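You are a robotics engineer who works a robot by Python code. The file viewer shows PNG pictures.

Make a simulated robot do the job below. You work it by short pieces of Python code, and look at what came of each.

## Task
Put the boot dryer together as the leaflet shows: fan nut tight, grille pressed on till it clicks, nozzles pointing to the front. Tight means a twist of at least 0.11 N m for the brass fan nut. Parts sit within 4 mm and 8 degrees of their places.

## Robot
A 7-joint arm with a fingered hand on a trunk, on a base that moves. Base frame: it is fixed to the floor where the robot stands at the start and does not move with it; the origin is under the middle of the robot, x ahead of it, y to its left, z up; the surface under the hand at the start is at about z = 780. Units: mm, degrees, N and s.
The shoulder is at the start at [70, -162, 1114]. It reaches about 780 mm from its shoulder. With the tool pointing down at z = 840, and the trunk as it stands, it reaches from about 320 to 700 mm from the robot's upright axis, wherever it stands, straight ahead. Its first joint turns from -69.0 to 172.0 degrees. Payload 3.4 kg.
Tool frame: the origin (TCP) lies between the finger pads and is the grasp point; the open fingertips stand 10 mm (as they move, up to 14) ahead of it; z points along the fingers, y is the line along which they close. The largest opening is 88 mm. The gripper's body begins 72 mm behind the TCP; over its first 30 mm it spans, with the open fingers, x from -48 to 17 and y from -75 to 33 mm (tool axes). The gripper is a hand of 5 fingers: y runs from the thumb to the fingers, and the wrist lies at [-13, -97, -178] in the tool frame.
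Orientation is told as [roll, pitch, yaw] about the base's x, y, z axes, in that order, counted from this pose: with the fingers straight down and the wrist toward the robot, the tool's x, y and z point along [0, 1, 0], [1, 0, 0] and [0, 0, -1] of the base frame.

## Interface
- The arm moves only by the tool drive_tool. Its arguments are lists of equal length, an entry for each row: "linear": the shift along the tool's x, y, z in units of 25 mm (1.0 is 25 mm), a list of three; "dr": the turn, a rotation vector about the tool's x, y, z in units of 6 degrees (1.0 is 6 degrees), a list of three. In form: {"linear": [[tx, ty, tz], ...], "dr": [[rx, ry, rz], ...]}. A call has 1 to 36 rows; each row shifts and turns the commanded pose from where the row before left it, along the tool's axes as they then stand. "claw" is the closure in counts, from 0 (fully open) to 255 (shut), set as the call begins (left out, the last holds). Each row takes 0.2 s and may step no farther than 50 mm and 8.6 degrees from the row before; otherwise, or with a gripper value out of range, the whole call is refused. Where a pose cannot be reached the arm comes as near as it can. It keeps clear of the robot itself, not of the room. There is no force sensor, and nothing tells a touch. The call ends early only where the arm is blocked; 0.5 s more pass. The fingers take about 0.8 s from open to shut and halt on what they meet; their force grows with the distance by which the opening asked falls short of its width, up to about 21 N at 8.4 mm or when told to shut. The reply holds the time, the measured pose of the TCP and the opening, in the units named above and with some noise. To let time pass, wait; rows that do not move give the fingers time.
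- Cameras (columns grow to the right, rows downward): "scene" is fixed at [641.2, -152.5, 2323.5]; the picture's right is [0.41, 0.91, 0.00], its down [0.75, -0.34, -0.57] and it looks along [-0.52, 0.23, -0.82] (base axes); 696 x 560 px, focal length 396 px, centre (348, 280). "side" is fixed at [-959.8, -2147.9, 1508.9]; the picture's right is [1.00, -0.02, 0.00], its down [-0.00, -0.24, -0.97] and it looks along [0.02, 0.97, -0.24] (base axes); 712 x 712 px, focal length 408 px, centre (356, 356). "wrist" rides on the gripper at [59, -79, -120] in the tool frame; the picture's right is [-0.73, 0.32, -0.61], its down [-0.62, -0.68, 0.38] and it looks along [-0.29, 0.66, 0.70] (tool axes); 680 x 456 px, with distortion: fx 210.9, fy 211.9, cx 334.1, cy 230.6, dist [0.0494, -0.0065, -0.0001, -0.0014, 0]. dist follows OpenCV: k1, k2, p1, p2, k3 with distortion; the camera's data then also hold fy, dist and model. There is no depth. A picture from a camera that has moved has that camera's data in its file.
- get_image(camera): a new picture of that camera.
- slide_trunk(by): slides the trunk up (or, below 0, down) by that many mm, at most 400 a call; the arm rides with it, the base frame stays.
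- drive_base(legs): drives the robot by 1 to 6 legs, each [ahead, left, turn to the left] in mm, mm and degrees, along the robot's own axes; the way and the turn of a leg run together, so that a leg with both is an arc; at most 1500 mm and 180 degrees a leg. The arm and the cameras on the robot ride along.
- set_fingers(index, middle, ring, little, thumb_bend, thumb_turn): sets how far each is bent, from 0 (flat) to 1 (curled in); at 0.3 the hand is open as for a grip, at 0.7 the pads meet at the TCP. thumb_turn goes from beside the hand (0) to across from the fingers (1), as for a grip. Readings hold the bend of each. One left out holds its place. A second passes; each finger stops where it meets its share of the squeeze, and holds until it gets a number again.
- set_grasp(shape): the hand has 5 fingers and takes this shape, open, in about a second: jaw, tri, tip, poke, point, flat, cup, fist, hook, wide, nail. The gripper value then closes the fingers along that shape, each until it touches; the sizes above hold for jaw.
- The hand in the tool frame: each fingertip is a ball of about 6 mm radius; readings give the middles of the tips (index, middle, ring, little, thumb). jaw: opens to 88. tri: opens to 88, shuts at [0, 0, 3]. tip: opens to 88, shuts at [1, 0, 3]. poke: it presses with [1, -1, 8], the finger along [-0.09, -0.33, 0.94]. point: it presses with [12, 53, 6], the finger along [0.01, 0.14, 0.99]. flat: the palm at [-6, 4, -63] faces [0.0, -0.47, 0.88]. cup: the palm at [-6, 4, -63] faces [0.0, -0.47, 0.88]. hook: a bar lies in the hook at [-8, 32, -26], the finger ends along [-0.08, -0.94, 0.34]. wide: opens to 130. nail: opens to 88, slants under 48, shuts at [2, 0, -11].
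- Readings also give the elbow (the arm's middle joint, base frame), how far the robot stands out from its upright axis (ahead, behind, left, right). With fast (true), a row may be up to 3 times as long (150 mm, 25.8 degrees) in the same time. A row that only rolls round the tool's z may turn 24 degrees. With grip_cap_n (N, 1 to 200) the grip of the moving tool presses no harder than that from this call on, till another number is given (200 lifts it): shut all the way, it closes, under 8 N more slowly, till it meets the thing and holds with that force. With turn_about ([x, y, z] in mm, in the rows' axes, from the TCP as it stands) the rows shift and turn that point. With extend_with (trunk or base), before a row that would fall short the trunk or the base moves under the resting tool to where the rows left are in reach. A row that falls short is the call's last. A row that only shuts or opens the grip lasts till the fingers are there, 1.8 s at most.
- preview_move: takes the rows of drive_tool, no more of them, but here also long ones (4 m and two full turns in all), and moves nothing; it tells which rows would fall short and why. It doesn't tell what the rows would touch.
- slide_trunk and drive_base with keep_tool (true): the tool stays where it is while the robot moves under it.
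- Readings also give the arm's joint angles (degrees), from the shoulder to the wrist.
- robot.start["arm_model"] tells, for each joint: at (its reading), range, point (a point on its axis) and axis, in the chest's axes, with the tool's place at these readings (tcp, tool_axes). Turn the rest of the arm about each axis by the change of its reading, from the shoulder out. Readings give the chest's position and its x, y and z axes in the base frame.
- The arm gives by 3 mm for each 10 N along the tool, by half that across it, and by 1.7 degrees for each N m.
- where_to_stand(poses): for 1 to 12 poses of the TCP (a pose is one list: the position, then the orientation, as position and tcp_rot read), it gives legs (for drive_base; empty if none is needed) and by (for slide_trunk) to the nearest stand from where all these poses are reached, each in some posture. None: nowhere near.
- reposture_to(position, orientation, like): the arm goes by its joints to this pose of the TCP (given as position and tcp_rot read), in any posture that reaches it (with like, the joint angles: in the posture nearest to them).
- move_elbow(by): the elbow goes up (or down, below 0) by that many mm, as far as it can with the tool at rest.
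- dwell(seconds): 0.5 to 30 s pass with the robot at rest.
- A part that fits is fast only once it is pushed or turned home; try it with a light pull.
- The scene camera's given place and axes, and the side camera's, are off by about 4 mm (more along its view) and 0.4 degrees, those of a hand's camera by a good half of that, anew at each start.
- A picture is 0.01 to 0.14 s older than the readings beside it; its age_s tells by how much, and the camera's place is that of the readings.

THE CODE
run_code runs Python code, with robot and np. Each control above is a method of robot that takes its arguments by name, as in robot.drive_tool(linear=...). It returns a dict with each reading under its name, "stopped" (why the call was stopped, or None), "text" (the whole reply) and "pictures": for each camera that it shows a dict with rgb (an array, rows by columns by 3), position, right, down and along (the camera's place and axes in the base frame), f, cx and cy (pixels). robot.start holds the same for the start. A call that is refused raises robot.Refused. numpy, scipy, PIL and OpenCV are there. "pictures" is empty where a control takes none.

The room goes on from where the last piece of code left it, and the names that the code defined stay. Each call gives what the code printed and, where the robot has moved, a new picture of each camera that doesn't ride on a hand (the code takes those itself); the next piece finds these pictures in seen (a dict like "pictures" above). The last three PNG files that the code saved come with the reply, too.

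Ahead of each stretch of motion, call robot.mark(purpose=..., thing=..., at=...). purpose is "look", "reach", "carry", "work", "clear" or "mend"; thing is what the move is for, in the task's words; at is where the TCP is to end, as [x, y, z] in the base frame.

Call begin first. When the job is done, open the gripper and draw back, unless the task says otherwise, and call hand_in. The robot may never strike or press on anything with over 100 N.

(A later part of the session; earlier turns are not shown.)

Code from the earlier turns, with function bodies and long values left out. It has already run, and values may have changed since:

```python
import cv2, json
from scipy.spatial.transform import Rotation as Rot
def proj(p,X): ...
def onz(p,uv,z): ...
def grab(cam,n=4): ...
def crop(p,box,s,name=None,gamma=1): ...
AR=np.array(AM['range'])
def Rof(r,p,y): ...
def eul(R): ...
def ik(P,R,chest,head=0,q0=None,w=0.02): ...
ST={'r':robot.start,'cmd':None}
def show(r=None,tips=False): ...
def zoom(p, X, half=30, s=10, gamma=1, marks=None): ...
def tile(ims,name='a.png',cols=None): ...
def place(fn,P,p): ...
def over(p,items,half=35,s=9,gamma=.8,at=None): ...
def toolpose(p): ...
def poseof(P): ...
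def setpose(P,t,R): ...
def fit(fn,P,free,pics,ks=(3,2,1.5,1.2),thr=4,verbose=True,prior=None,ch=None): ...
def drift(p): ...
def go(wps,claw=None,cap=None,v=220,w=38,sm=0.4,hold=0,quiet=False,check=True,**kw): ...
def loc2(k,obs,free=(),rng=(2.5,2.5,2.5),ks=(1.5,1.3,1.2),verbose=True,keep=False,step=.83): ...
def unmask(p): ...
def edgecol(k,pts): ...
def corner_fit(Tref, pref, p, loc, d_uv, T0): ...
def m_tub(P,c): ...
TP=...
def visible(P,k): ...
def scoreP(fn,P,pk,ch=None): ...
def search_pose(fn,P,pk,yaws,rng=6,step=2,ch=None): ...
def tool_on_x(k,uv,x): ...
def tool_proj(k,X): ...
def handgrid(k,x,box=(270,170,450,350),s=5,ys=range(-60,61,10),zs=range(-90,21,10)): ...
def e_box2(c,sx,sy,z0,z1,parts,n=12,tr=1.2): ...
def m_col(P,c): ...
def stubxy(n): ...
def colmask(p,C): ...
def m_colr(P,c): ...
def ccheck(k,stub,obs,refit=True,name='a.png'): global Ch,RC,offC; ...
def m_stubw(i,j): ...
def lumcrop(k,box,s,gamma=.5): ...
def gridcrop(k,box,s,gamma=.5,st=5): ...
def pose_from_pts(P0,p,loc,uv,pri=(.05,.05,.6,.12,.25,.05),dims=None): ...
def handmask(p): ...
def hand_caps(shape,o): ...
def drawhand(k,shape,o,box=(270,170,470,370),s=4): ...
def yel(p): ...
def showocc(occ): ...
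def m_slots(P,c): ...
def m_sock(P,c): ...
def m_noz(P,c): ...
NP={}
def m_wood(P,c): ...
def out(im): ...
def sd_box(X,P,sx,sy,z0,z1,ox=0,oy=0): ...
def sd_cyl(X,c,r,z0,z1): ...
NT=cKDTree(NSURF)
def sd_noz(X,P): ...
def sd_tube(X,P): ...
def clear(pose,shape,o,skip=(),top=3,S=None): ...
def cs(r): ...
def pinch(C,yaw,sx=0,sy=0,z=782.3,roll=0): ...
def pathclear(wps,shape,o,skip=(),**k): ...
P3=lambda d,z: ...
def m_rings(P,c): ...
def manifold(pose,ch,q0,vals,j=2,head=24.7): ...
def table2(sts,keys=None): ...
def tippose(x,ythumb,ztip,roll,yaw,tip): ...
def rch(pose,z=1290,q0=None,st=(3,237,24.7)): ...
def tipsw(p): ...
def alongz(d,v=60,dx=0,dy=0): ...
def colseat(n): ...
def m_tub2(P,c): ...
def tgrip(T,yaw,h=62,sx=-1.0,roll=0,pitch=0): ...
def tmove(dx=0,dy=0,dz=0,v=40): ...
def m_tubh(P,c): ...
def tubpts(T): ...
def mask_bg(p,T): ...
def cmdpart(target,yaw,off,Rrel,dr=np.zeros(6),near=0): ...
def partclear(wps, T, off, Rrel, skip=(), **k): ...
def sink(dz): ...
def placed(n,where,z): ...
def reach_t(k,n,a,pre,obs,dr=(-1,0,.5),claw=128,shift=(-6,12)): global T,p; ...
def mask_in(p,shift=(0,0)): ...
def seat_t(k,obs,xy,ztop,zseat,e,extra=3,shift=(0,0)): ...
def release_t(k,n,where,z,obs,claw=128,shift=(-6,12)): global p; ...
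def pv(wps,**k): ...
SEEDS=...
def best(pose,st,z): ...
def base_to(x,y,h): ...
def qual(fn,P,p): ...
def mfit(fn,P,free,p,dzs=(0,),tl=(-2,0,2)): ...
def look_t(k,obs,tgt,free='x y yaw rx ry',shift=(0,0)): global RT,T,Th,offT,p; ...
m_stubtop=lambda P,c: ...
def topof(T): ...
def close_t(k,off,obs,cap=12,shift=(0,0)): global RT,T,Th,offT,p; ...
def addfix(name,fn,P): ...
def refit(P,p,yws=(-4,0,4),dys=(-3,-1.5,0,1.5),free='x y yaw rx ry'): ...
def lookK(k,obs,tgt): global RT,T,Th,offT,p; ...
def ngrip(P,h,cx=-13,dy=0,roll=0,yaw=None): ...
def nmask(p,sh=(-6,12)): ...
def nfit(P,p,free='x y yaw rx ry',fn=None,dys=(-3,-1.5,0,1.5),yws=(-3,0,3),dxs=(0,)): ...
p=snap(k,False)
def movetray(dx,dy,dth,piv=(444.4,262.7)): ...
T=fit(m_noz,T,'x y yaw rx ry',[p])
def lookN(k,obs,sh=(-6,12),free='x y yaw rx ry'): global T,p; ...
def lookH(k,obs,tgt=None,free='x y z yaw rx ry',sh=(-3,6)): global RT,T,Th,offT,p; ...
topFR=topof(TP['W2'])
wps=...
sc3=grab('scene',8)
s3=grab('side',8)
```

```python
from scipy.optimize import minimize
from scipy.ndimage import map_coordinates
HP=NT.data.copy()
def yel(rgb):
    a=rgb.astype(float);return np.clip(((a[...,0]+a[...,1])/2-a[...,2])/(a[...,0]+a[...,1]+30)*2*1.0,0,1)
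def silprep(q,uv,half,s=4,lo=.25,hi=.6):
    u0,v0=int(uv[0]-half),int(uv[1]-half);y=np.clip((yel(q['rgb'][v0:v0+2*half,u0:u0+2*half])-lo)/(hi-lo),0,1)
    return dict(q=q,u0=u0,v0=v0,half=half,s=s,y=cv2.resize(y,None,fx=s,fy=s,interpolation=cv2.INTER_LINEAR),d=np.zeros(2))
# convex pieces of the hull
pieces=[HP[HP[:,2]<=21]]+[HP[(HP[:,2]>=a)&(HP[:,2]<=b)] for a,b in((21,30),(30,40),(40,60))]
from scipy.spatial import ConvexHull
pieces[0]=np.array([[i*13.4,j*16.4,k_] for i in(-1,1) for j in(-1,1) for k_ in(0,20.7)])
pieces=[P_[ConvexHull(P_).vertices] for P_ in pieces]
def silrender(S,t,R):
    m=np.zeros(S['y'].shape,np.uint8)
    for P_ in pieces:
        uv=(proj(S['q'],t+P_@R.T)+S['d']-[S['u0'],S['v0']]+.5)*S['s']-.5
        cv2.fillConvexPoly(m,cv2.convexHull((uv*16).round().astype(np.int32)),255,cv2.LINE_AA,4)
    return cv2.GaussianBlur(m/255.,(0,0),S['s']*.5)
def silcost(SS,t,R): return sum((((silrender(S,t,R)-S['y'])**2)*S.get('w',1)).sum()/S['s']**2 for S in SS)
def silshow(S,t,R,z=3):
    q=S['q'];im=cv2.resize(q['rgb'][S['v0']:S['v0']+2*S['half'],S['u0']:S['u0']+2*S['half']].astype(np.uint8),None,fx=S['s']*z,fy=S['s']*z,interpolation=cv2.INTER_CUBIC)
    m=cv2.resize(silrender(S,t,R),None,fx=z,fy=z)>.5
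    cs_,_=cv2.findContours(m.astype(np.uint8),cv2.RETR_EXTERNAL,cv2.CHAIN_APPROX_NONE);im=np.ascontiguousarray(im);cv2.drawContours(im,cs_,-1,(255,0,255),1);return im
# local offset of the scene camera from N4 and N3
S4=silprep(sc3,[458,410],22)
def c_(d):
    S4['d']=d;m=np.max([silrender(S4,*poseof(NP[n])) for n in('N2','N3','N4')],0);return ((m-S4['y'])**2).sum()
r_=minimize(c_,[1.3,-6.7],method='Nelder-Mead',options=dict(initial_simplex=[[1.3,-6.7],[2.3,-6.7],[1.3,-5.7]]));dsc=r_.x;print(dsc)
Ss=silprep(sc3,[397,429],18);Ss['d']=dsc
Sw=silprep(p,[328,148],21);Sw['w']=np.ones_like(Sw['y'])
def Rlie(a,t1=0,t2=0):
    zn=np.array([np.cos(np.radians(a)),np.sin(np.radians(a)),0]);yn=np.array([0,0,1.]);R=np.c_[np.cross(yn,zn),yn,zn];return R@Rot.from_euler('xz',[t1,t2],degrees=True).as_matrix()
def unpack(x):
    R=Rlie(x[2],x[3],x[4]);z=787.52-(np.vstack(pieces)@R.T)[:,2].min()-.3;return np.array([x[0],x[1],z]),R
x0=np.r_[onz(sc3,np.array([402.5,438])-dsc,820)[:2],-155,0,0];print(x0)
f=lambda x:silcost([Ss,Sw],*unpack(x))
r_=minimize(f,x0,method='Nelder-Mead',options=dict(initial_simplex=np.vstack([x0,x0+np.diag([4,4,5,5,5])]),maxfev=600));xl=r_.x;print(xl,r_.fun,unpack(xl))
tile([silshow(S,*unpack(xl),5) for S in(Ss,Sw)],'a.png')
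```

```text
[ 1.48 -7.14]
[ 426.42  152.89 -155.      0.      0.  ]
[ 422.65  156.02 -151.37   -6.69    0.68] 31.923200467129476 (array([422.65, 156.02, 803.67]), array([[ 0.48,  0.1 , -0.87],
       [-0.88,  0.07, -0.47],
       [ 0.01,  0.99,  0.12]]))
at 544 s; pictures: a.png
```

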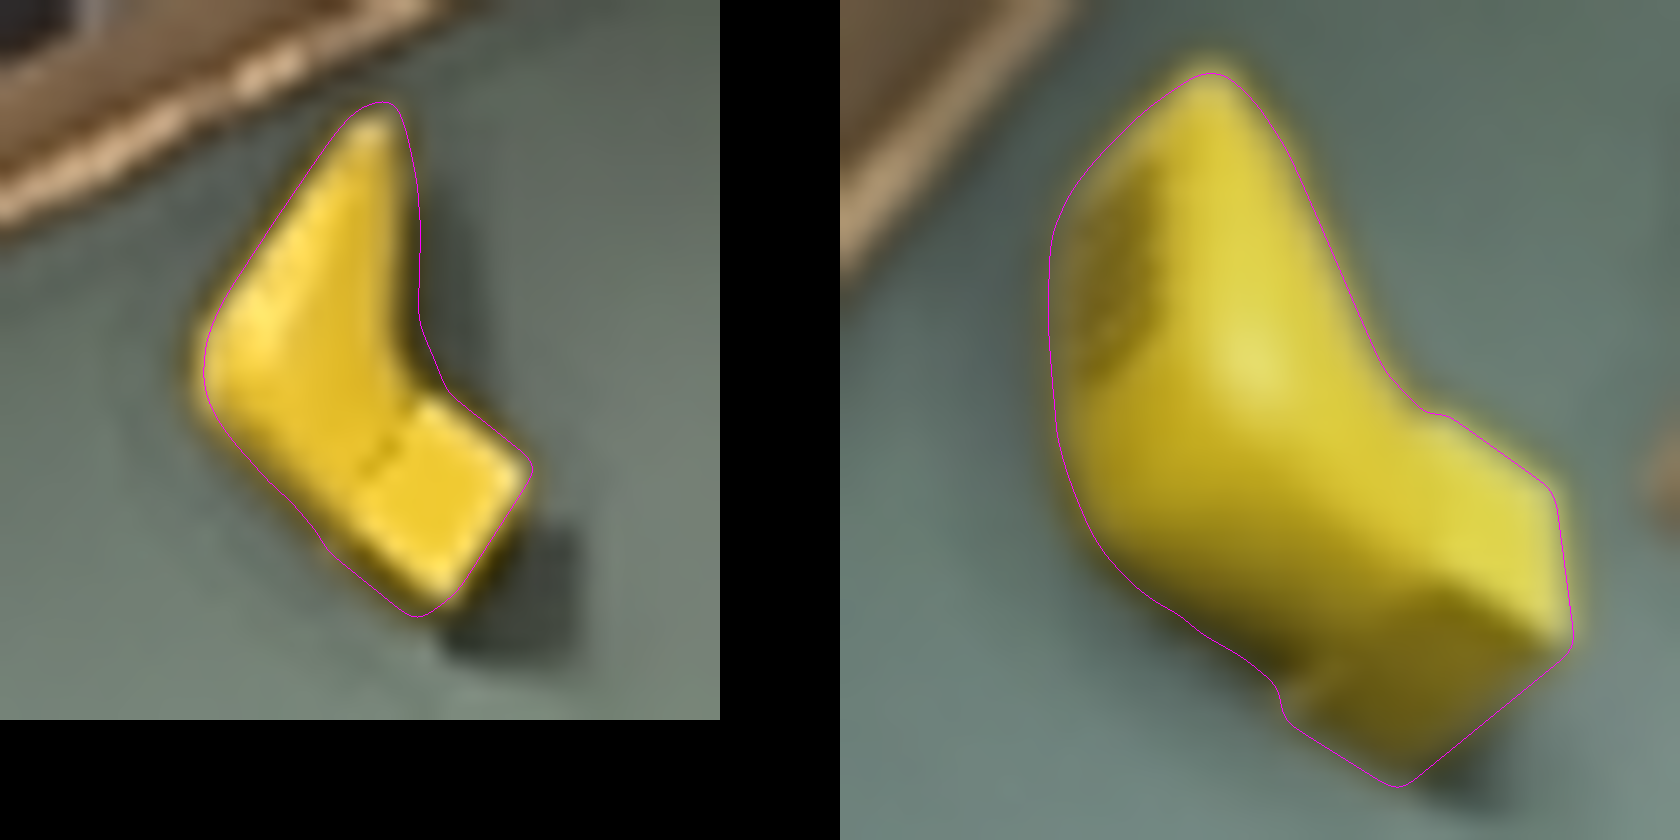

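```python
tl_,Rl_=unpack(xl);NP['N1']=setpose({**NP['N1']},tl_,Rl_)
def gripN(lam,opt=2,y0=6,z0=11.5):
    zt=-np.array([0,np.cos(np.radians(lam)),np.sin(np.radians(lam))]);yt=np.array([1.,0,0])*(1 if opt==2 else -1)
    Rg=np.c_[np.cross(yt,zt),yt,zt];return np.array([0,y0,z0])-3*zt,Rg
def toolfor(t,R,g): return np.r_[t+R@g[0],eul(R@g[1])]
for opt in (2,1):
  for lam in ((0,10,15,20,25,30) if opt==2 else (30,45,55)):
    for y0 in (3,6):
        g=gripN(lam,opt,y0);a=toolfor(tl_,Rl_,g);S1=hand_caps('tri',44);X=a[:3]+S1[:,:3]@Rof(*a[3:]).T
        d=sd_noz(X,NP['N1'])-S1[:,3];i=d.argmin()
        print(opt,lam,y0,a.round(0),'own %.1f @%s'%(d[i],S1[i,:3].round()),'mat %.1f'%((X[:,2]-S1[:,3]).min()-787.52),cs(clear(a,'tri',44,('N1',),1)))
```

```text
2 0 3 [413. 151. 811.  -7.  -1. -61.] own 5.5 @[  0. -28.   2.] mat 13.8 wood 60.0 @(0, -32, -4)
2 0 6 [413. 151. 814.  -7.  -1. -61.] own 5.5 @[  0. -28.   2.] mat 16.8 wood 61.2 @(0, -30, -1)
2 10 3 [413. 151. 811.   3.  -1. -61.] own 5.5 @[  0. -28.   2.] mat 14.1 wood 58.3 @(0, -37, -14)
2 10 6 [413. 151. 814.   3.  -1. -61.] own 5.5 @[  0. -28.   2.] mat 17.1 wood 59.9 @(0, -36, -11)
2 15 3 [413. 151. 811.   8.  -1. -61.] own 3.2 @[-22.   3. -28.] mat 13.5 wood 57.1 @(0, -37, -14)
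2 15 6 [413. 151. 814.   8.  -1. -61.] own 5.4 @[  0. -28.   2.] mat 16.5 wood 58.8 @(0, -37, -14)
2 20 3 [412. 150. 811.  13.  -1. -61.] own 0.2 @[-22.   3. -28.] mat 12.7 wood 53.2 @(-36, 3, -36)
2 20 6 [413. 151. 814.  13.  -1. -61.] own 3.1 @[-22.   3. -28.] mat 15.7 wood 55.6 @(-36, 3, -36)
2 25 3 [412. 150. 811.  18.  -1. -61.] own -2.8 @[-22.   3. -28.] mat 12.0 wood 48.8 @(-36, 3, -36)
2 25 6 [412. 151. 814.  18.  -1. -61.] own 0.1 @[-22.   3. -28.] mat 14.9 wood 51.2 @(-36, 3, -36)
2 30 3 [412. 150. 811.  23.  -1. -61.] own -5.1 @[-22.   3. -28.] mat 11.2 wood 44.6 @(-36, 3, -36)
2 30 6 [412. 150. 814.  23.  -1. -61.] own -2.7 @[-22.   3. -28.] mat 14.2 wood 46.9 @(-36, 3, -36)
1 30 3 [412. 150. 811. -23.   1. 119.] own 5.7 @[ 6. 28.  3.] mat 11.5 wood 50.9 @(6, 39, -22)
1 30 6 [412. 150. 814. -23.   1. 119.] own 5.7 @[ 6. 28.  3.] mat 14.5 wood 53.0 @(5, 38, -19)
1 45 3 [411. 150. 810. -38.   1. 119.] own 0.9 @[  6.  41. -33.] mat 10.2 wood 43.3 @(6, 43, -30)
1 45 6 [412. 150. 813. -38.   1. 119.] own 3.3 @[  6.  41. -33.] mat 13.2 wood 45.7 @(6, 43, -30)
1 55 3 [411. 150. 810. -48.   1. 119.] own -5.4 @[  6.  40. -36.] mat 9.5 wood 30.9 @(59, -79, -120)
1 55 6 [411. 150. 813. -48.   1. 119.] own -2.9 @[  6.  40. -36.] mat 12.4 wood 33.9 @(59, -79, -120)
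at 544 s; pictures: none, as the robot has not moved
```

```python
st=tuple(ST['r']['robot x, y, heading'])
for lam in (10,20):
    g=gripN(lam,2,6);a=toolfor(tl_,Rl_,g)
    for nm,xy,z in (('FL',(440,-59.6),935),('FR',(440,-269.7),935),('RL',(544,-60.4),989),('RR',(544,-270),989)):
        b=toolfor(np.array([*xy,z]),np.eye(3),g);print(lam,nm,b.round(0),cs(clear(toolfor(np.array([*xy,z-11]),np.eye(3),g),'tri',44,('N1',),3)))
        if lam==20:
          for s_,cz in ((st,1327),(st,1200),((25,150,15),1300),((25,260,10),1300),((25,260,-10),1300),((25,260,10),1150)):
            print('     ',s_,cz,'place',best(b,s_,cz),'| pick',best(a,s_,cz) if nm=='FL' else '')
```

```text
10 FL [440. -51. 947. -80.   0.   0.] W1 8.9 @(6, 28, 3) | K2 40.4 @(-8, 48, -31) | W4 45.3 @(-8, 48, -31)
10 FR [ 440. -261.  947.  -80.    0.    0.] W2 9.1 @(6, 28, 3) | grille 29.3 @(7, 27, -68) | K1 40.3 @(-8, 48, -31)
10 RL [ 544.  -51. 1001.  -80.    0.    0.] K2 9.3 @(6, 28, 3) | W4 40.5 @(6, 28, 3) | W1 67.8 @(0, -37, -14)
10 RR [ 544. -261. 1001.  -80.    0.    0.] K1 9.3 @(6, 28, 3) | grille 29.7 @(59, -79, -120) | W1 39.4 @(47, -84, -129)
20 FL [440. -51. 948. -70.   0.   0.] W1 9.0 @(6, 28, 3) | K2 39.1 @(-8, 48, -31) | W4 45.1 @(-8, 48, -31)
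      (27.6, 55.1, 22.3) 1327 place     m 1(6) q4 102 ez 1025 | pick     m 1(6) q4  80 ez 1040
      (27.6, 55.1, 22.3) 1200 place X113 m 1(6) q4 139 ez 1359 | pick X44 m 1(2) q4 111 ez  918
      (25, 150, 15) 1300 place     m 1(6) q4 113 ez  991 | pick     m 1(2) q4  98 ez 1015
      (25, 260, 10) 1300 place     m 1(6) q4 115 ez 1010 | pick     m 4(6) q4 107 ez  994
      (25, 260, -10) 1300 place     m 1(6) q4 105 ez 1003 | pick     m 1(2) q4  96 ez 1016
      (25, 260, 10) 1150 place X53 m 1(6) q4 138 ez 1314 | pick X21 m 1(2) q4 135 ez  866
20 FR [ 440. -261.  948.  -70.    0.    0.] W2 9.2 @(6, 28, 3) | K1 38.9 @(-8, 48, -31) | grille 40.1 @(7, 27, -68)
      (27.6, 55.1, 22.3) 1327 place     m 1(6) q4 113 ez 1057 | pick 
      (27.6, 55.1, 22.3) 1200 place X44 m 1(6) q4 136 ez 1313 | pick 
      (25, 150, 15) 1300 place     m 1(6) q4 112 ez 1088 | pick 
      (25, 260, 10) 1300 place     m 3(6) q4  99 ez 1227 | pick 
      (25, 260, -10) 1300 place     m11(6) q4  92 ez 1140 | pick 
      (25, 260, 10) 1150 place     m 4(6) q4 121 ez 1162 | pick 
20 RL [ 544.  -52. 1002.  -70.    0.    0.] K2 9.4 @(6, 28, 3) | W4 40.7 @(6, 28, 3) | W1 69.7 @(0, -37, -14)
      (27.6, 55.1, 22.3) 1327 place     m 1(6) q4  95 ez 1031 | pick 
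      (27.6, 55.1, 22.3) 1200 place X88 m 1(6) q4 121 ez 1340 | pick 
      (25, 150, 15) 1300 place     m 1(6) q4 104 ez 1000 | pick 
      (25, 260, 10) 1300 place     m 1(6) q4 104 ez 1015 | pick 
      (25, 260, -10) 1300 place     m 1(6) q4  90 ez 1033 | pick 
      (25, 260, 10) 1150 place X24 m 1(6) q4 121 ez 1313 | pick 
20 RR [ 544. -261. 1002.  -70.    0.    0.] K1 9.4 @(6, 28, 3) | W3 40.1 @(6, 28, 3) | W1 45.4 @(59, -79, -120)
      (27.6, 55.1, 22.3) 1327 place     m 1(6) q4 106 ez 1050 | pick 
      (27.6, 55.1, 22.3) 1200 place X 9 m 1(6) q4 123 ez 1339 | pick 
      (25, 150, 15) 1300 place     m 1(6) q4 103 ez 1089 | pick 
      (25, 260, 10) 1300 place     m12(6) q4  88 ez 1214 | pick 
      (25, 260, -10) 1300 place     m15(6) q4  77 ez 1152 | pick 
      (25, 260, 10) 1150 place     m17(2) q4 104 ez 1290 | pick
at 544 s; pictures: none, as the robot has not moved
```

```python
import itertools,time
def bestq(pose,st,z,seeds=None):
    o=[]
    for q0 in (seeds or SEEDS):
        q,e,pts=ik(pose[:3],Rof(*pose[3:6]),np.array([st[0],st[1],z]),st[2],q0,w=.01);m=np.minimum(q-AR[:,0],AR[:,1]-q)
        o.append((m.min()-e*3,e,q,m,pts[3]))
    return max(o,key=lambda a:a[0])
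t0=time.time()
for opt,lam in ((1,45),(1,30)):
    g=gripN(lam,opt,6);a=toolfor(tl_,Rl_,g)
    for s_ in (st,(25,150,22),(25,260,30),(25,260,0)):
      for cz in (1327,1430):
        out=[]
        for nm,xy,z in (('FL',(440,-59.6),935),('FR',(440,-269.7),935)):
            b=toolfor(np.array([*xy,z]),np.eye(3),g);r_=bestq(b,s_,cz);out.append('%s %3.0f(%d) el%s'%(nm,r_[0],r_[3].argmin()+1,r_[4].round()))
        r_=bestq(a,s_,cz);print(opt,lam,s_,cz,' | '.join(out),'| pick %3.0f(%d) el%s'%(r_[0],r_[3].argmin()+1,r_[4].round()))
print(time.time()-t0)
```

```text
1 45 (27.6, 55.1, 22.3) 1327 FL -55(6) el[ 461.  -62. 1292.] | FR -77(6) el[ 419. -222. 1289.] | pick  46(3) el[ 366. -181. 1133.]
1 45 (27.6, 55.1, 22.3) 1430 FL -42(6) el[ 431.  -26. 1300.] | FR   3(3) el[ 420. -154. 1299.] | pick  50(2) el[ 294. -134. 1162.]
1 45 (25, 150, 22) 1327 FL -62(6) el[ 449.  -47. 1293.] | FR -57(6) el[ 391. -163. 1284.] | pick  48(4) el[ 245. -165. 1103.]
1 45 (25, 150, 22) 1430 FL  -8(6) el[ 430.   11. 1298.] | FR   3(3) el[ 397.  -92. 1285.] | pick  57(2) el[ 253.  -99. 1166.]
1 45 (25, 260, 30) 1327 FL -65(6) el[ 428.   -5. 1289.] | FR   1(3) el[ 389.  -52. 1269.] | pick  40(1) el[ 253.  -96. 1168.]
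1 45 (25, 260, 30) 1430 FL   3(3) el[ 434.   63. 1306.] | FR -32(4) el[ 359.    6. 1238.] | pick  45(6) el[ 252.  -25. 1193.]
1 45 (25, 260, 0) 1327 FL -112(6) el[ 379.  -18. 1294.] | FR -52(6) el[ 337.  -78. 1250.] | pick  58(6) el[ 228. -111. 1142.]
1 45 (25, 260, 0) 1430 FL -69(6) el[ 366.   36. 1293.] | FR -89(6) el[ 315.  -17. 1245.] | pick  43(4) el[ 252.  -24. 1193.]
1 30 (27.6, 55.1, 22.3) 1327 FL -161(6) el[ 459.  -50. 1282.] | FR -159(6) el[ 427. -200. 1268.] | pick  45(5) el[ 307. -183. 1084.]
1 30 (27.6, 55.1, 22.3) 1430 FL -146(6) el[ 428.  -21. 1295.] | FR -54(6) el[ 415. -131. 1278.] | pick  50(2) el[ 338. -114. 1186.]
1 30 (25, 150, 22) 1327 FL -162(6) el[ 450.  -30. 1278.] | FR -120(6) el[ 402. -140. 1259.] | pick  49(4) el[ 314. -154. 1136.]
1 30 (25, 150, 22) 1430 FL -107(6) el[ 426.   18. 1290.] | FR -21(6) el[ 384.  -61. 1247.] | pick  61(2) el[ 317.  -88. 1195.]
1 30 (25, 260, 30) 1327 FL -134(6) el[ 439.   22. 1266.] | FR   1(6) el[ 394.  -34. 1236.] | pick  51(4) el[ 321.  -81. 1201.]
1 30 (25, 260, 30) 1430 FL -21(6) el[ 426.   97. 1272.] | FR -61(4) el[ 354.   22. 1223.] | pick  53(6) el[ 337.  -10. 1232.]
1 30 (25, 260, 0) 1327 FL -211(6) el[ 381.  -10. 1281.] | FR -106(6) el[ 338.  -63. 1225.] | pick  46(6) el[ 247.  -97. 1142.]
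1 30 (25, 260, 0) 1430 FL -159(6) el[ 361.   42. 1283.] | FR -124(6) el[ 309.   -2. 1231.] | pick  43(4) el[ 266.  -16. 1199.]
98.42971730232239
at 544 s; pictures: none, as the robot has not moved
```

```python
def Rx_(a): return Rot.from_euler('x',a,degrees=True).as_matrix()
def ntilt(P,roll,zb,cx=-14,yb=27.0,yt=29.5):
    # tool pose with the finger balls at (cx,yb,zb) of the nozzle, hand leaning by roll away from the neighbour
    t,R=poseof({**P,'rx':0,'ry':0});Rt=R@Rx_(roll)@Rof(0,0,90)
    return np.r_[t+R@[cx,yb,zb]-Rt@[0,yt,3.2],eul(Rt)]
a0=ntilt(NP['N2'],20,68);a1=ntilt(NP['N2'],20,46.5);a2=ntilt(NP['N2'],0,46.5);print(a0,a1,a2)
for q_ in (a0,a1,ntilt(NP['N2'],10,46.5),a2): print(cs(clear(q_,'tri',47,(),3)))
wps=[(420,-200,1025,0,0,90,150),(418,-40,1025,0,0,90,240),(422,170,960,0,-12,91,240),(*(a0+[0,-8,30,0,0,0]),200),(*a0,80)]
print(pv(wps));print(pv(wps+[(*a1,40),(*a2,40)]));pathclear(wps,'tri',47)
r_=bestq(a1,st,1305,[[70,19,-125,81,54,-11,23]]);print(r_[0],r_[2].round(),r_[4].round())
```

```text
[428.3  305.32 848.44   0.   -20.    91.99] [428.3  305.32 826.94   0.   -20.    91.99] [428.32 304.63 837.22   0.     0.    91.99]
N2 1.9 @(0, -30, 2) | N3 9.0 @(6, 30, 3) | N4 57.5 @(6, 30, 3)
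N2 -0.1 @(6, 31, 0) | N3 0.3 @(6, 31, 0) | N4 54.4 @(-9, 38, -12)
N3 -0.6 @(6, 33, -4) | N2 0.6 @(6, 31, 0) | N4 50.2 @(-8, 43, -22)
N3 -2.1 @(5, 34, -7) | N2 0.8 @(6, 30, 3) | N4 44.1 @(-8, 49, -31)
every row is in reach
every row is in reach
  N2 1.9 hand@[  0. -30.   2.] pose [428. 305. 848.   0. -20.  92.]
  W2 55.7 hand@[  0. -30.   2.] pose [ 424. -267. 1004.    1.    1.   89.]
  W1 64.1 hand@[  0. -30.   2.] pose [ 419.   -1. 1013.    0.   -2.   90.]
  N1 102.2 hand@[  0. -30.   2.] pose [424. 204. 938.   0. -14.  91.]
30.163449055431883 [  60.   17. -117.   69.   51.    9.   17.] [ 414.  -34. 1142.]
at 544 s; pictures: scene, side
```

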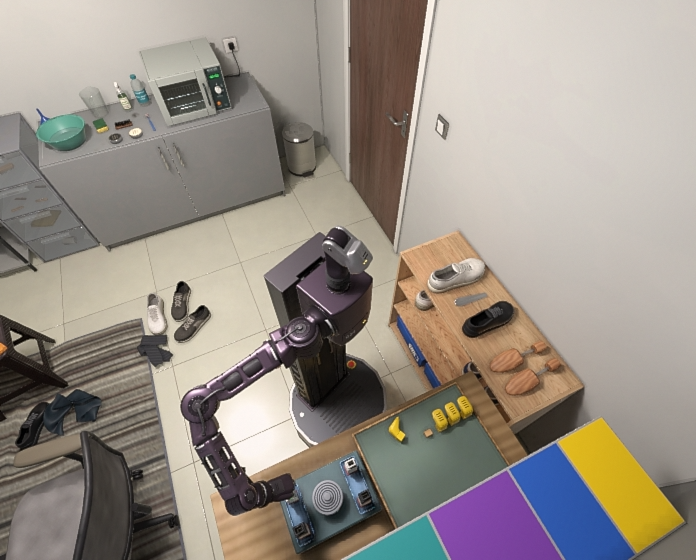

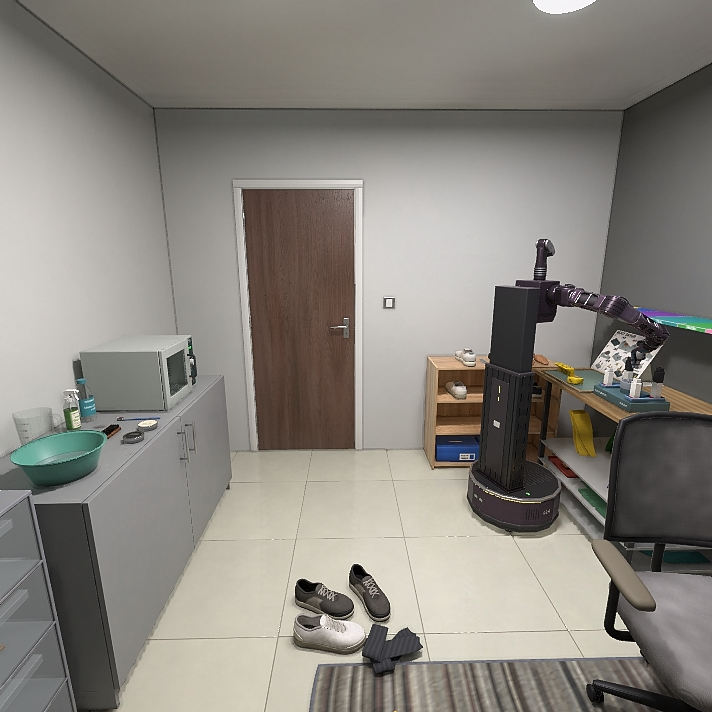

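```python
wps=[(420,-200,1025,0,0,90,150),(418,-40,1025,0,0,90,240),(422,170,965,0,-12,91,240),(*(a0+[.8,-8,45,0,0,0]),200),(*(a0+[.8,0,18,0,0,0]),80)]
robot.mark(purpose='reach',thing='nozzle',at=[float(v) for v in a2[:3]])
go(wps,claw=119,cap=8,quiet=True);show(tips=True)
T={**NP['N2'],'rx':0,'ry':0}
off=lookN('P1',['n2','n3','n4'],(-6,12),'x y yaw')
def ballsN(p,P):
    t,R=toolpose(p);tp=np.array(ST['r']['fingertips']);tn,Rn=poseof(P);return ((t+tp@R.T-tn)@Rn)[[0,1,4]].round(1)
print(ballsN(p,T))
crop(p,(0,0,680,456),2,'w.png',.85)
t,R=toolpose(p);tile([zoom(p,[315,260],65,8,.8,[place(m_noz,T,p)[0],t+np.array(ST['r']['fingertips'])@R.T])],'a.png')
```

```text
t 548.9 pos [428.0, 306.4, 863.5] rot [0.2, -20.0, 91.8] open 46.5 stop None q [62.3, 18.7, -117.5, 73.1, 63.4, 7.2, 5.8] chest [26.4, 54.9, 1325.7]
  cmd [429.1  305.32 866.44   0.   -20.    91.99] meas-cmd [-1.1   1.08 -2.94  0.2  -0.   -0.19]
  tips [[7.9, 29.1, 3.1], [-7.0, 28.8, 2.9], [-20.5, -5.8, -46.6], [-29.8, -6.8, -52.5], [0.0, -31.2, 2.2]] bend [0.49, 0.49, 0.95, 0.96, 0.5, 1.0]

P1 c-HE [ 0.92 -0.78  0.72 -0.   -0.01  0.01] sd [0.16 0.29 0.41]
res n2/P1:72:0.22 n3/P1:63:0.32 n4/P1:72:0.15
grid [0.82 0.82 0.82] tool [427.16 305.75 863.88] [  0.17 -20.06  91.62] drift [-1.93  0.43 -2.56  0.17 -0.06 -0.37]
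[77, 77, 77, 77, 77, 77, 77, 77]
x=442.33(0.06) y=307.40(0.11) yaw=1.38(0.33) | n 103 res 0.27
in tool [-15.42 -25.05  72.1 ] dyaw -0.23946340331355032
[[-23.2  27.1  83.5]
 [ -8.3  26.8  83.5]
 [-15.1 -29.8  63.6]]
at 549 s; pictures: scene, side, w.png, a.png
```

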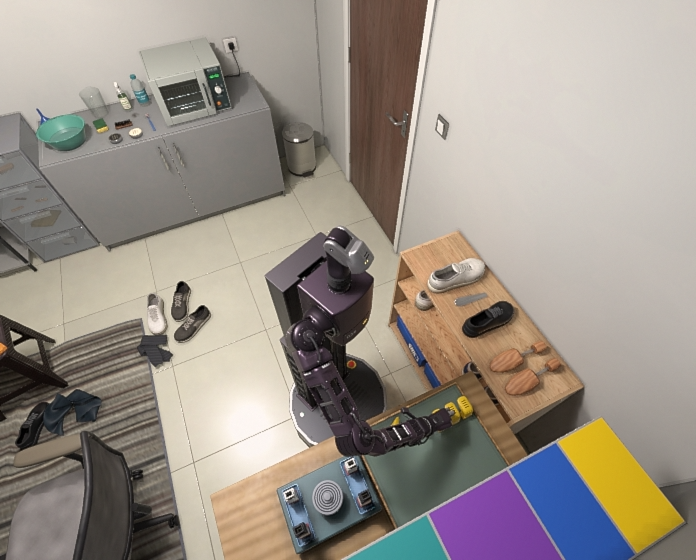

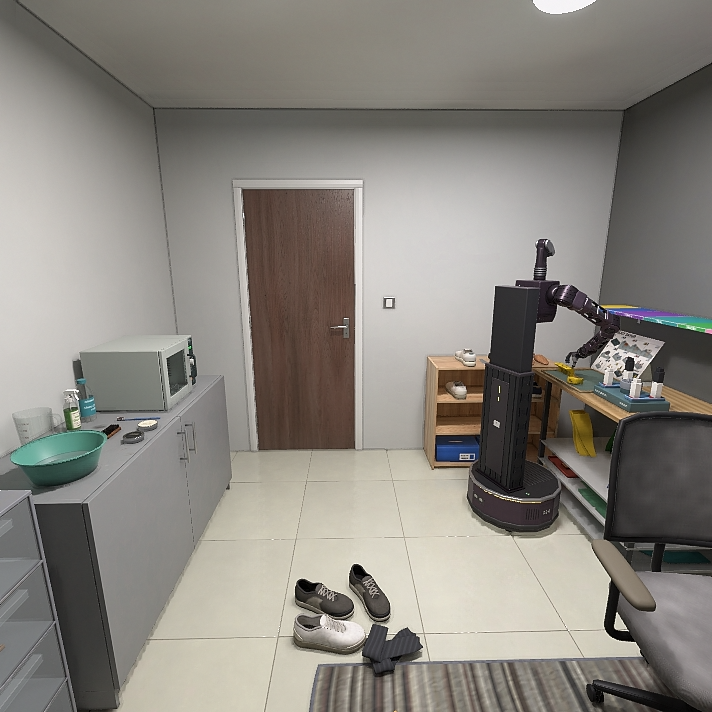

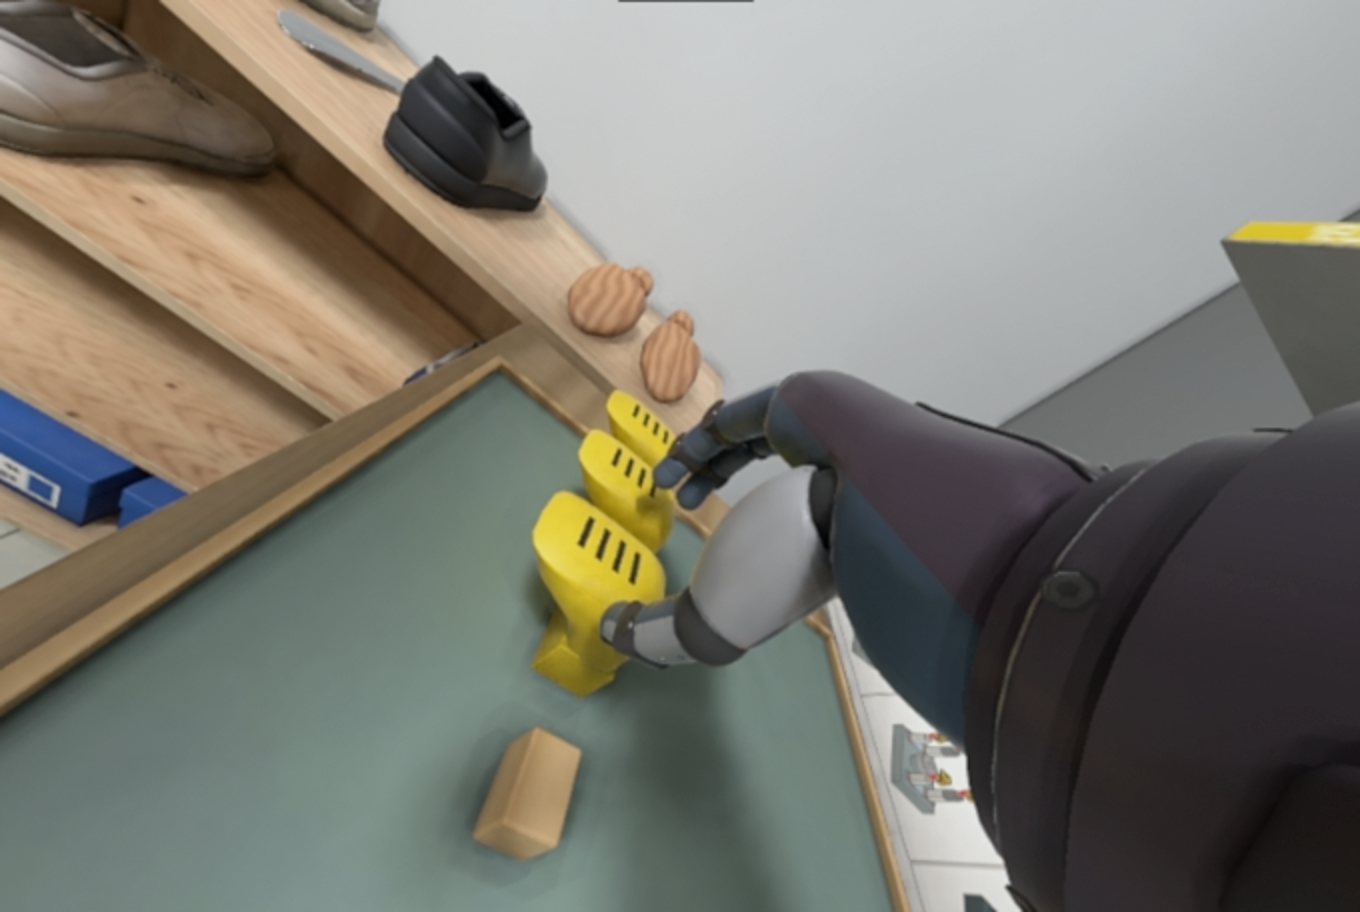

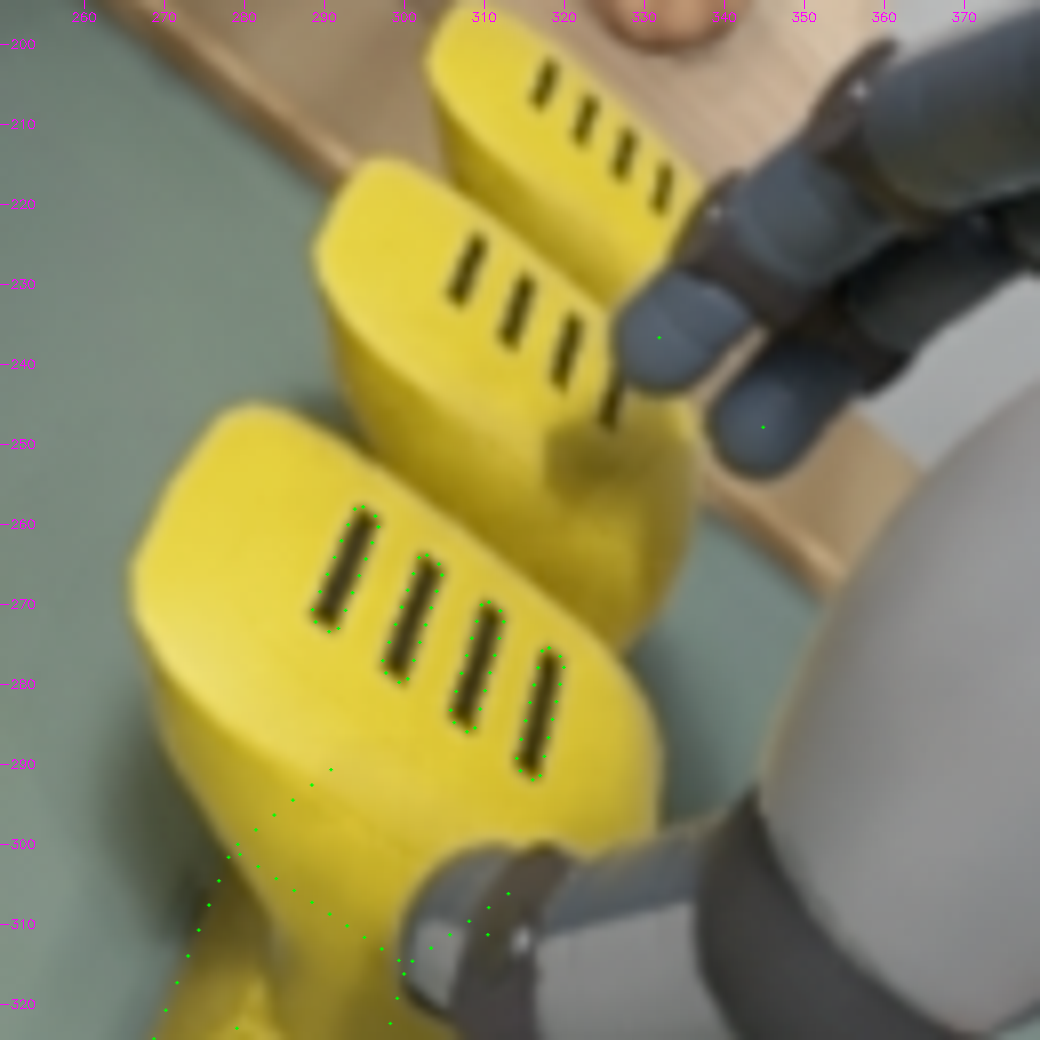

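```python
def m_peg(P,c): return e_box2(c,P['sx'],P['sy'],0,P['h'],'bst',n=12)
PG=dict(x=443.4,y=252.4,z=787.52,yaw=1.4,sx=18,sy=24,h=18)
ims=[]
for hh in (12,18,28):
    ims.append(zoom(p,[265,395],42,7,.8,[place(m_peg,{**PG,'h':hh},p)[0]]))
tile(ims,'a.png')
```

```text
at 549 s; pictures: a.png
```

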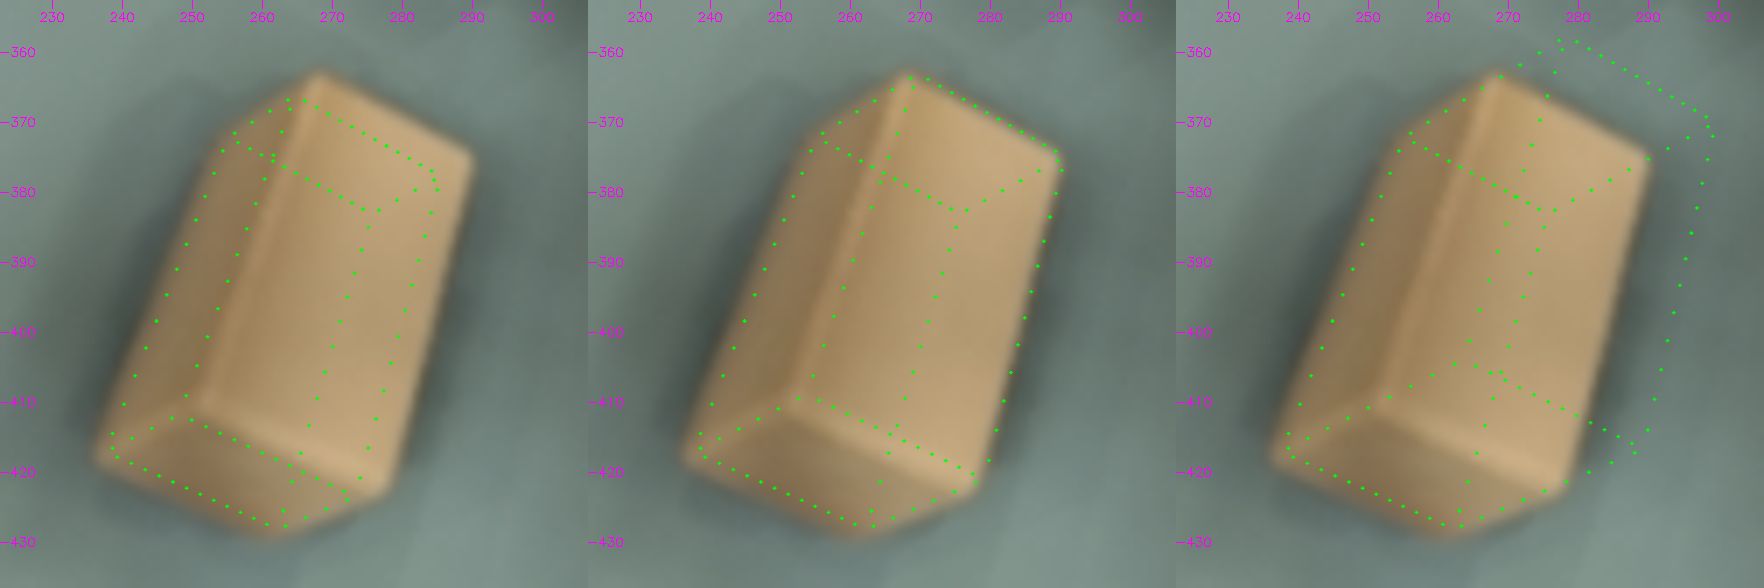

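```python
d0=drift(p)
sink(37.5);show(tips=True)
off=lookN('P2',['n3','n4'],(-6,12),'x y yaw rx ry');print(ballsN(p,T),'load',drift(p)-d0)
t,R=toolpose(p);tile([zoom(p,[315,260],65,8,.8,[place(m_noz,T,p)[0],place(m_slots,NP['N3'],p)[0],t+np.array(ST['r']['fingertips'])@R.T])],'a.png')
```

```text
t 550.1 pos [428.8, 304.6, 828.3] rot [0.0, -20.1, 91.9] open 46.6 stop None q [62.4, 18.9, -117.4, 73.5, 63.9, 7.1, 5.2] chest [27.1, 54.8, 1289.7]
  cmd [429.1  305.32 828.94   0.   -20.    91.99] meas-cmd [-0.3  -0.72 -0.64  0.   -0.1  -0.09]
t 550.1 pos [428.8, 304.6, 828.3] rot [0.0, -20.1, 91.9] open 46.6 stop None q [62.4, 18.9, -117.4, 73.5, 63.9, 7.1, 5.2] chest [27.1, 54.8, 1289.7]
  cmd [429.1  305.32 828.94   0.   -20.    91.99] meas-cmd [-0.3  -0.72 -0.64  0.   -0.1  -0.09]
  tips [[7.9, 29.1, 3.1], [-7.0, 28.8, 2.9], [-20.5, -5.8, -46.6], [-29.8, -6.8, -52.5], [0.0, -31.2, 2.2]] bend [0.49, 0.49, 0.95, 0.96, 0.5, 1.0]

P2 c-HE [ 0.67  0.13  0.34  0.02  0.01 -0.03] sd [0.21 0.53 0.43]
res n3/P2:33:0.30 n4/P2:72:0.25
grid [ 0.82  1.65 -0.01] tool [427.86 305.39 828.24] [ -0.01 -20.1   91.78] drift [-1.24  0.08 -0.7  -0.01 -0.1  -0.21]
[33, 33, 33, 33, 32, 32, 30, 30]
x=442.77(0.12) y=306.42(0.21) yaw=0.76(0.41) rx=-0.09(0.28) ry=0.00(0.11) | n 53 res 0.19
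in tool [-14.93 -13.46  38.43] dyaw -1.0247891510912694
[[-23.3  27.3  47.8]
 [ -8.4  27.3  47.9]
 [-14.4 -29.4  27.9]] load [ 0.69 -0.35  1.86 -0.17 -0.04  0.17]
at 550 s; pictures: scene, side, a.png
```

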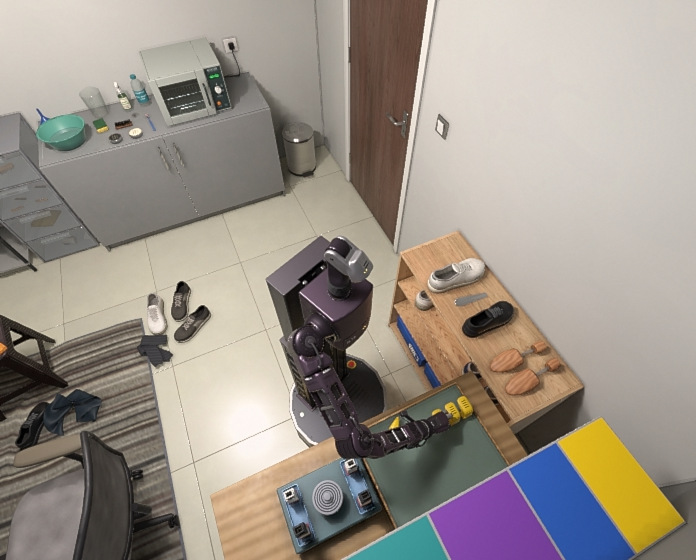

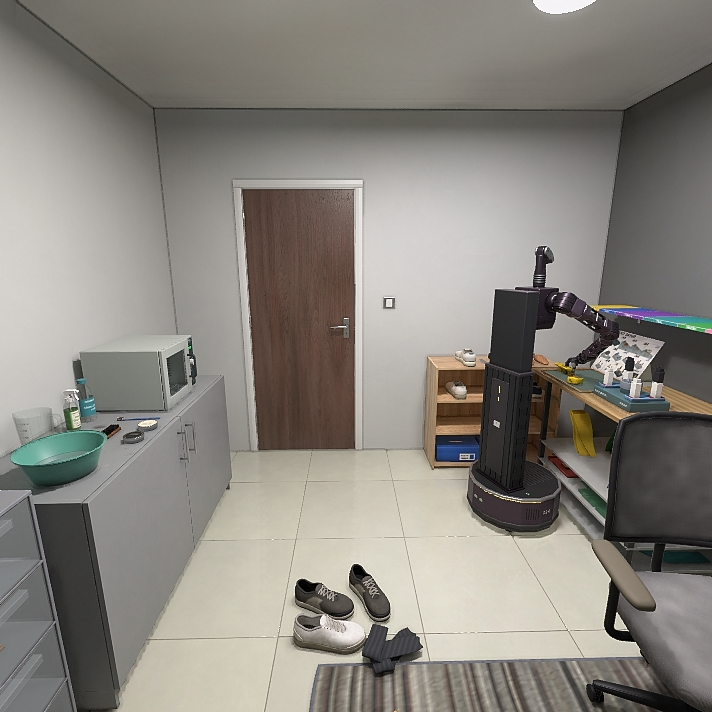

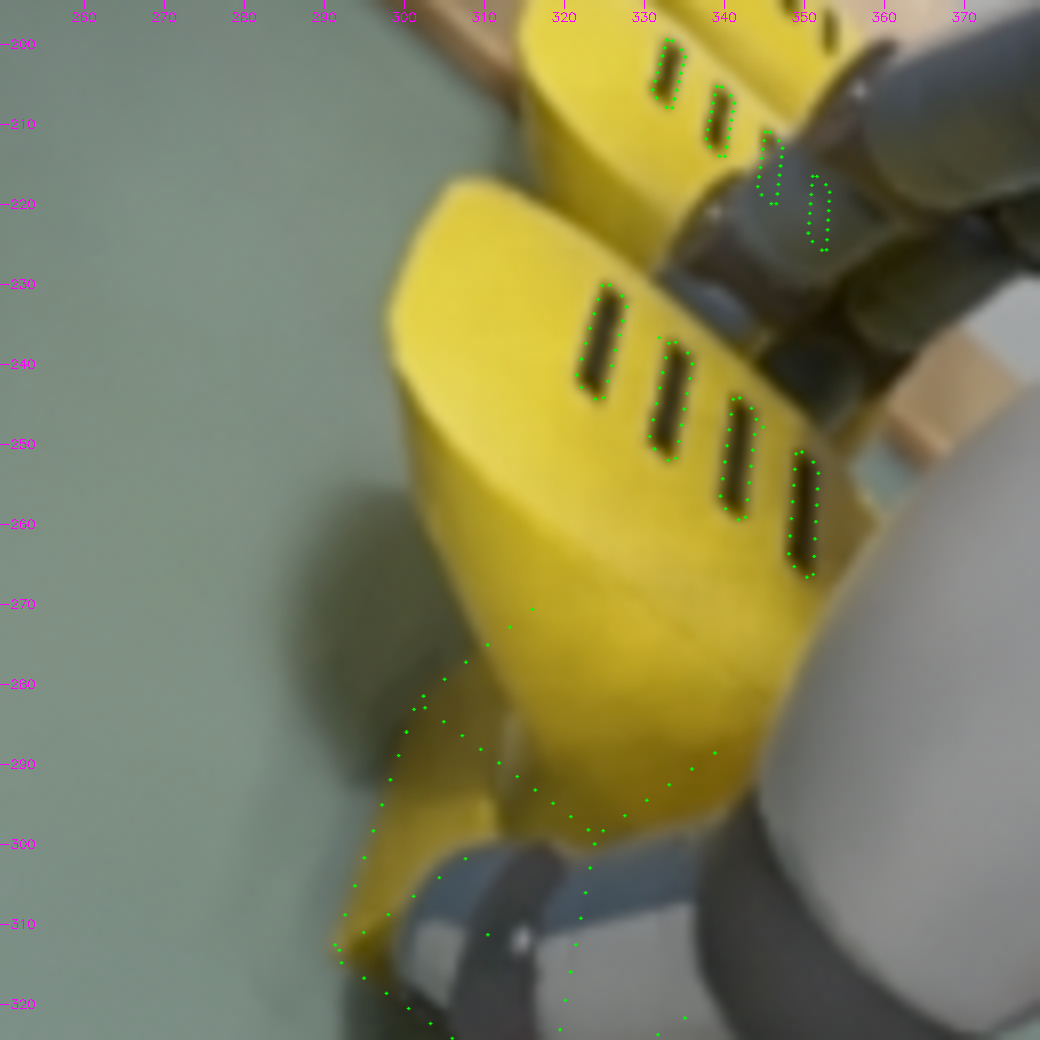

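```python
dr=np.r_[drift(p)[:3],0,0,-.2];Tu={**T,'yaw':1.3}
wps=[(*(ntilt(Tu,r_,zb,-15,yb,29.0)-dr),30) for r_,zb,yb in((19,46.5,27.2),(15,46.3,27.0),(10,46.3,26.8),(5,46.3,26.6),(0,46.3,26.5))]
print(np.array(wps).round(1));go(wps,w=22,quiet=True);show(tips=True)
off=lookN('P3',['n4'],(-6,12),'x y yaw rx ry');print(ballsN(p,T),'drift',drift(p))
Q=search_pose(m_slots,NP['N3'],[p],[1],5,1);Q=fit(m_slots,Q,'x y',[p]);print(NP['N3']['y'])
t,R=toolpose(p);tile([zoom(p,[315,255],70,7,.8,[place(m_noz,T,p)[0],place(m_slots,NP['N3'],p)[0],t+np.array(ST['r']['fingertips'])@R.T])],'a.png')
```

```text
[[429.  304.7 828.3   0.  -19.   91.5  30. ]
 [429.1 304.2 830.1   0.  -15.   91.5  30. ]
 [429.1 303.7 832.6   0.  -10.   91.5  30. ]
 [429.1 303.4 835.2  -0.   -5.   91.5  30. ]
 [429.1 303.5 837.7   0.    0.   91.5  30. ]]
t 552.0 pos [428.6, 303.8, 840.6] rot [-0.2, -1.2, 91.6] open 46.1 stop None q [71.6, 13.0, -120.7, 76.5, 69.0, -15.1, 10.8] chest [25.2, 53.2, 1288.8]
  cmd [429.07 303.51 837.72   0.     0.    91.5 ] meas-cmd [-0.47  0.29  2.88 -0.2  -1.2   0.1 ]
  tips [[7.9, 29.1, 3.1], [-6.7, 27.8, 3.0], [-20.5, -5.8, -46.6], [-29.8, -6.8, -52.5], [0.0, -31.2, 2.2]] bend [0.49, 0.5, 0.95, 0.96, 0.5, 1.0]

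P3 c-HE [ 0.68 -0.05  0.37  0.   -0.   -0.01] sd [0.22 0.58 0.38]
res n4/P3:72:0.19
grid [ 0.82  0.82 -0.01] tool [428.19 303.47 840.54] [-0.2  -1.24 91.49] drift [-0.88 -0.04  2.82 -0.2  -1.24 -0.01]
[65, 64, 64, 64, 64, 49, 49, 49]
x=442.55(0.20) y=306.68(0.23) yaw=1.84(0.41) rx=1.08(0.24) ry=-0.13(0.17) | n 87 res 0.23
in tool [-14.25   1.68  53.11] dyaw 0.3464503680393278
[[-22.   27.4  50.1]
 [ -7.4  26.   50.2]
 [-14.5 -32.9  50.8]] drift [-0.88 -0.04  2.82 -0.2  -1.24 -0.01]
[(297, 1)]
x=441.36(0.11) y=361.98(0.30) | n 36 res 0.27
362.0463518511152
at 552 s; pictures: scene, side, a.png
```

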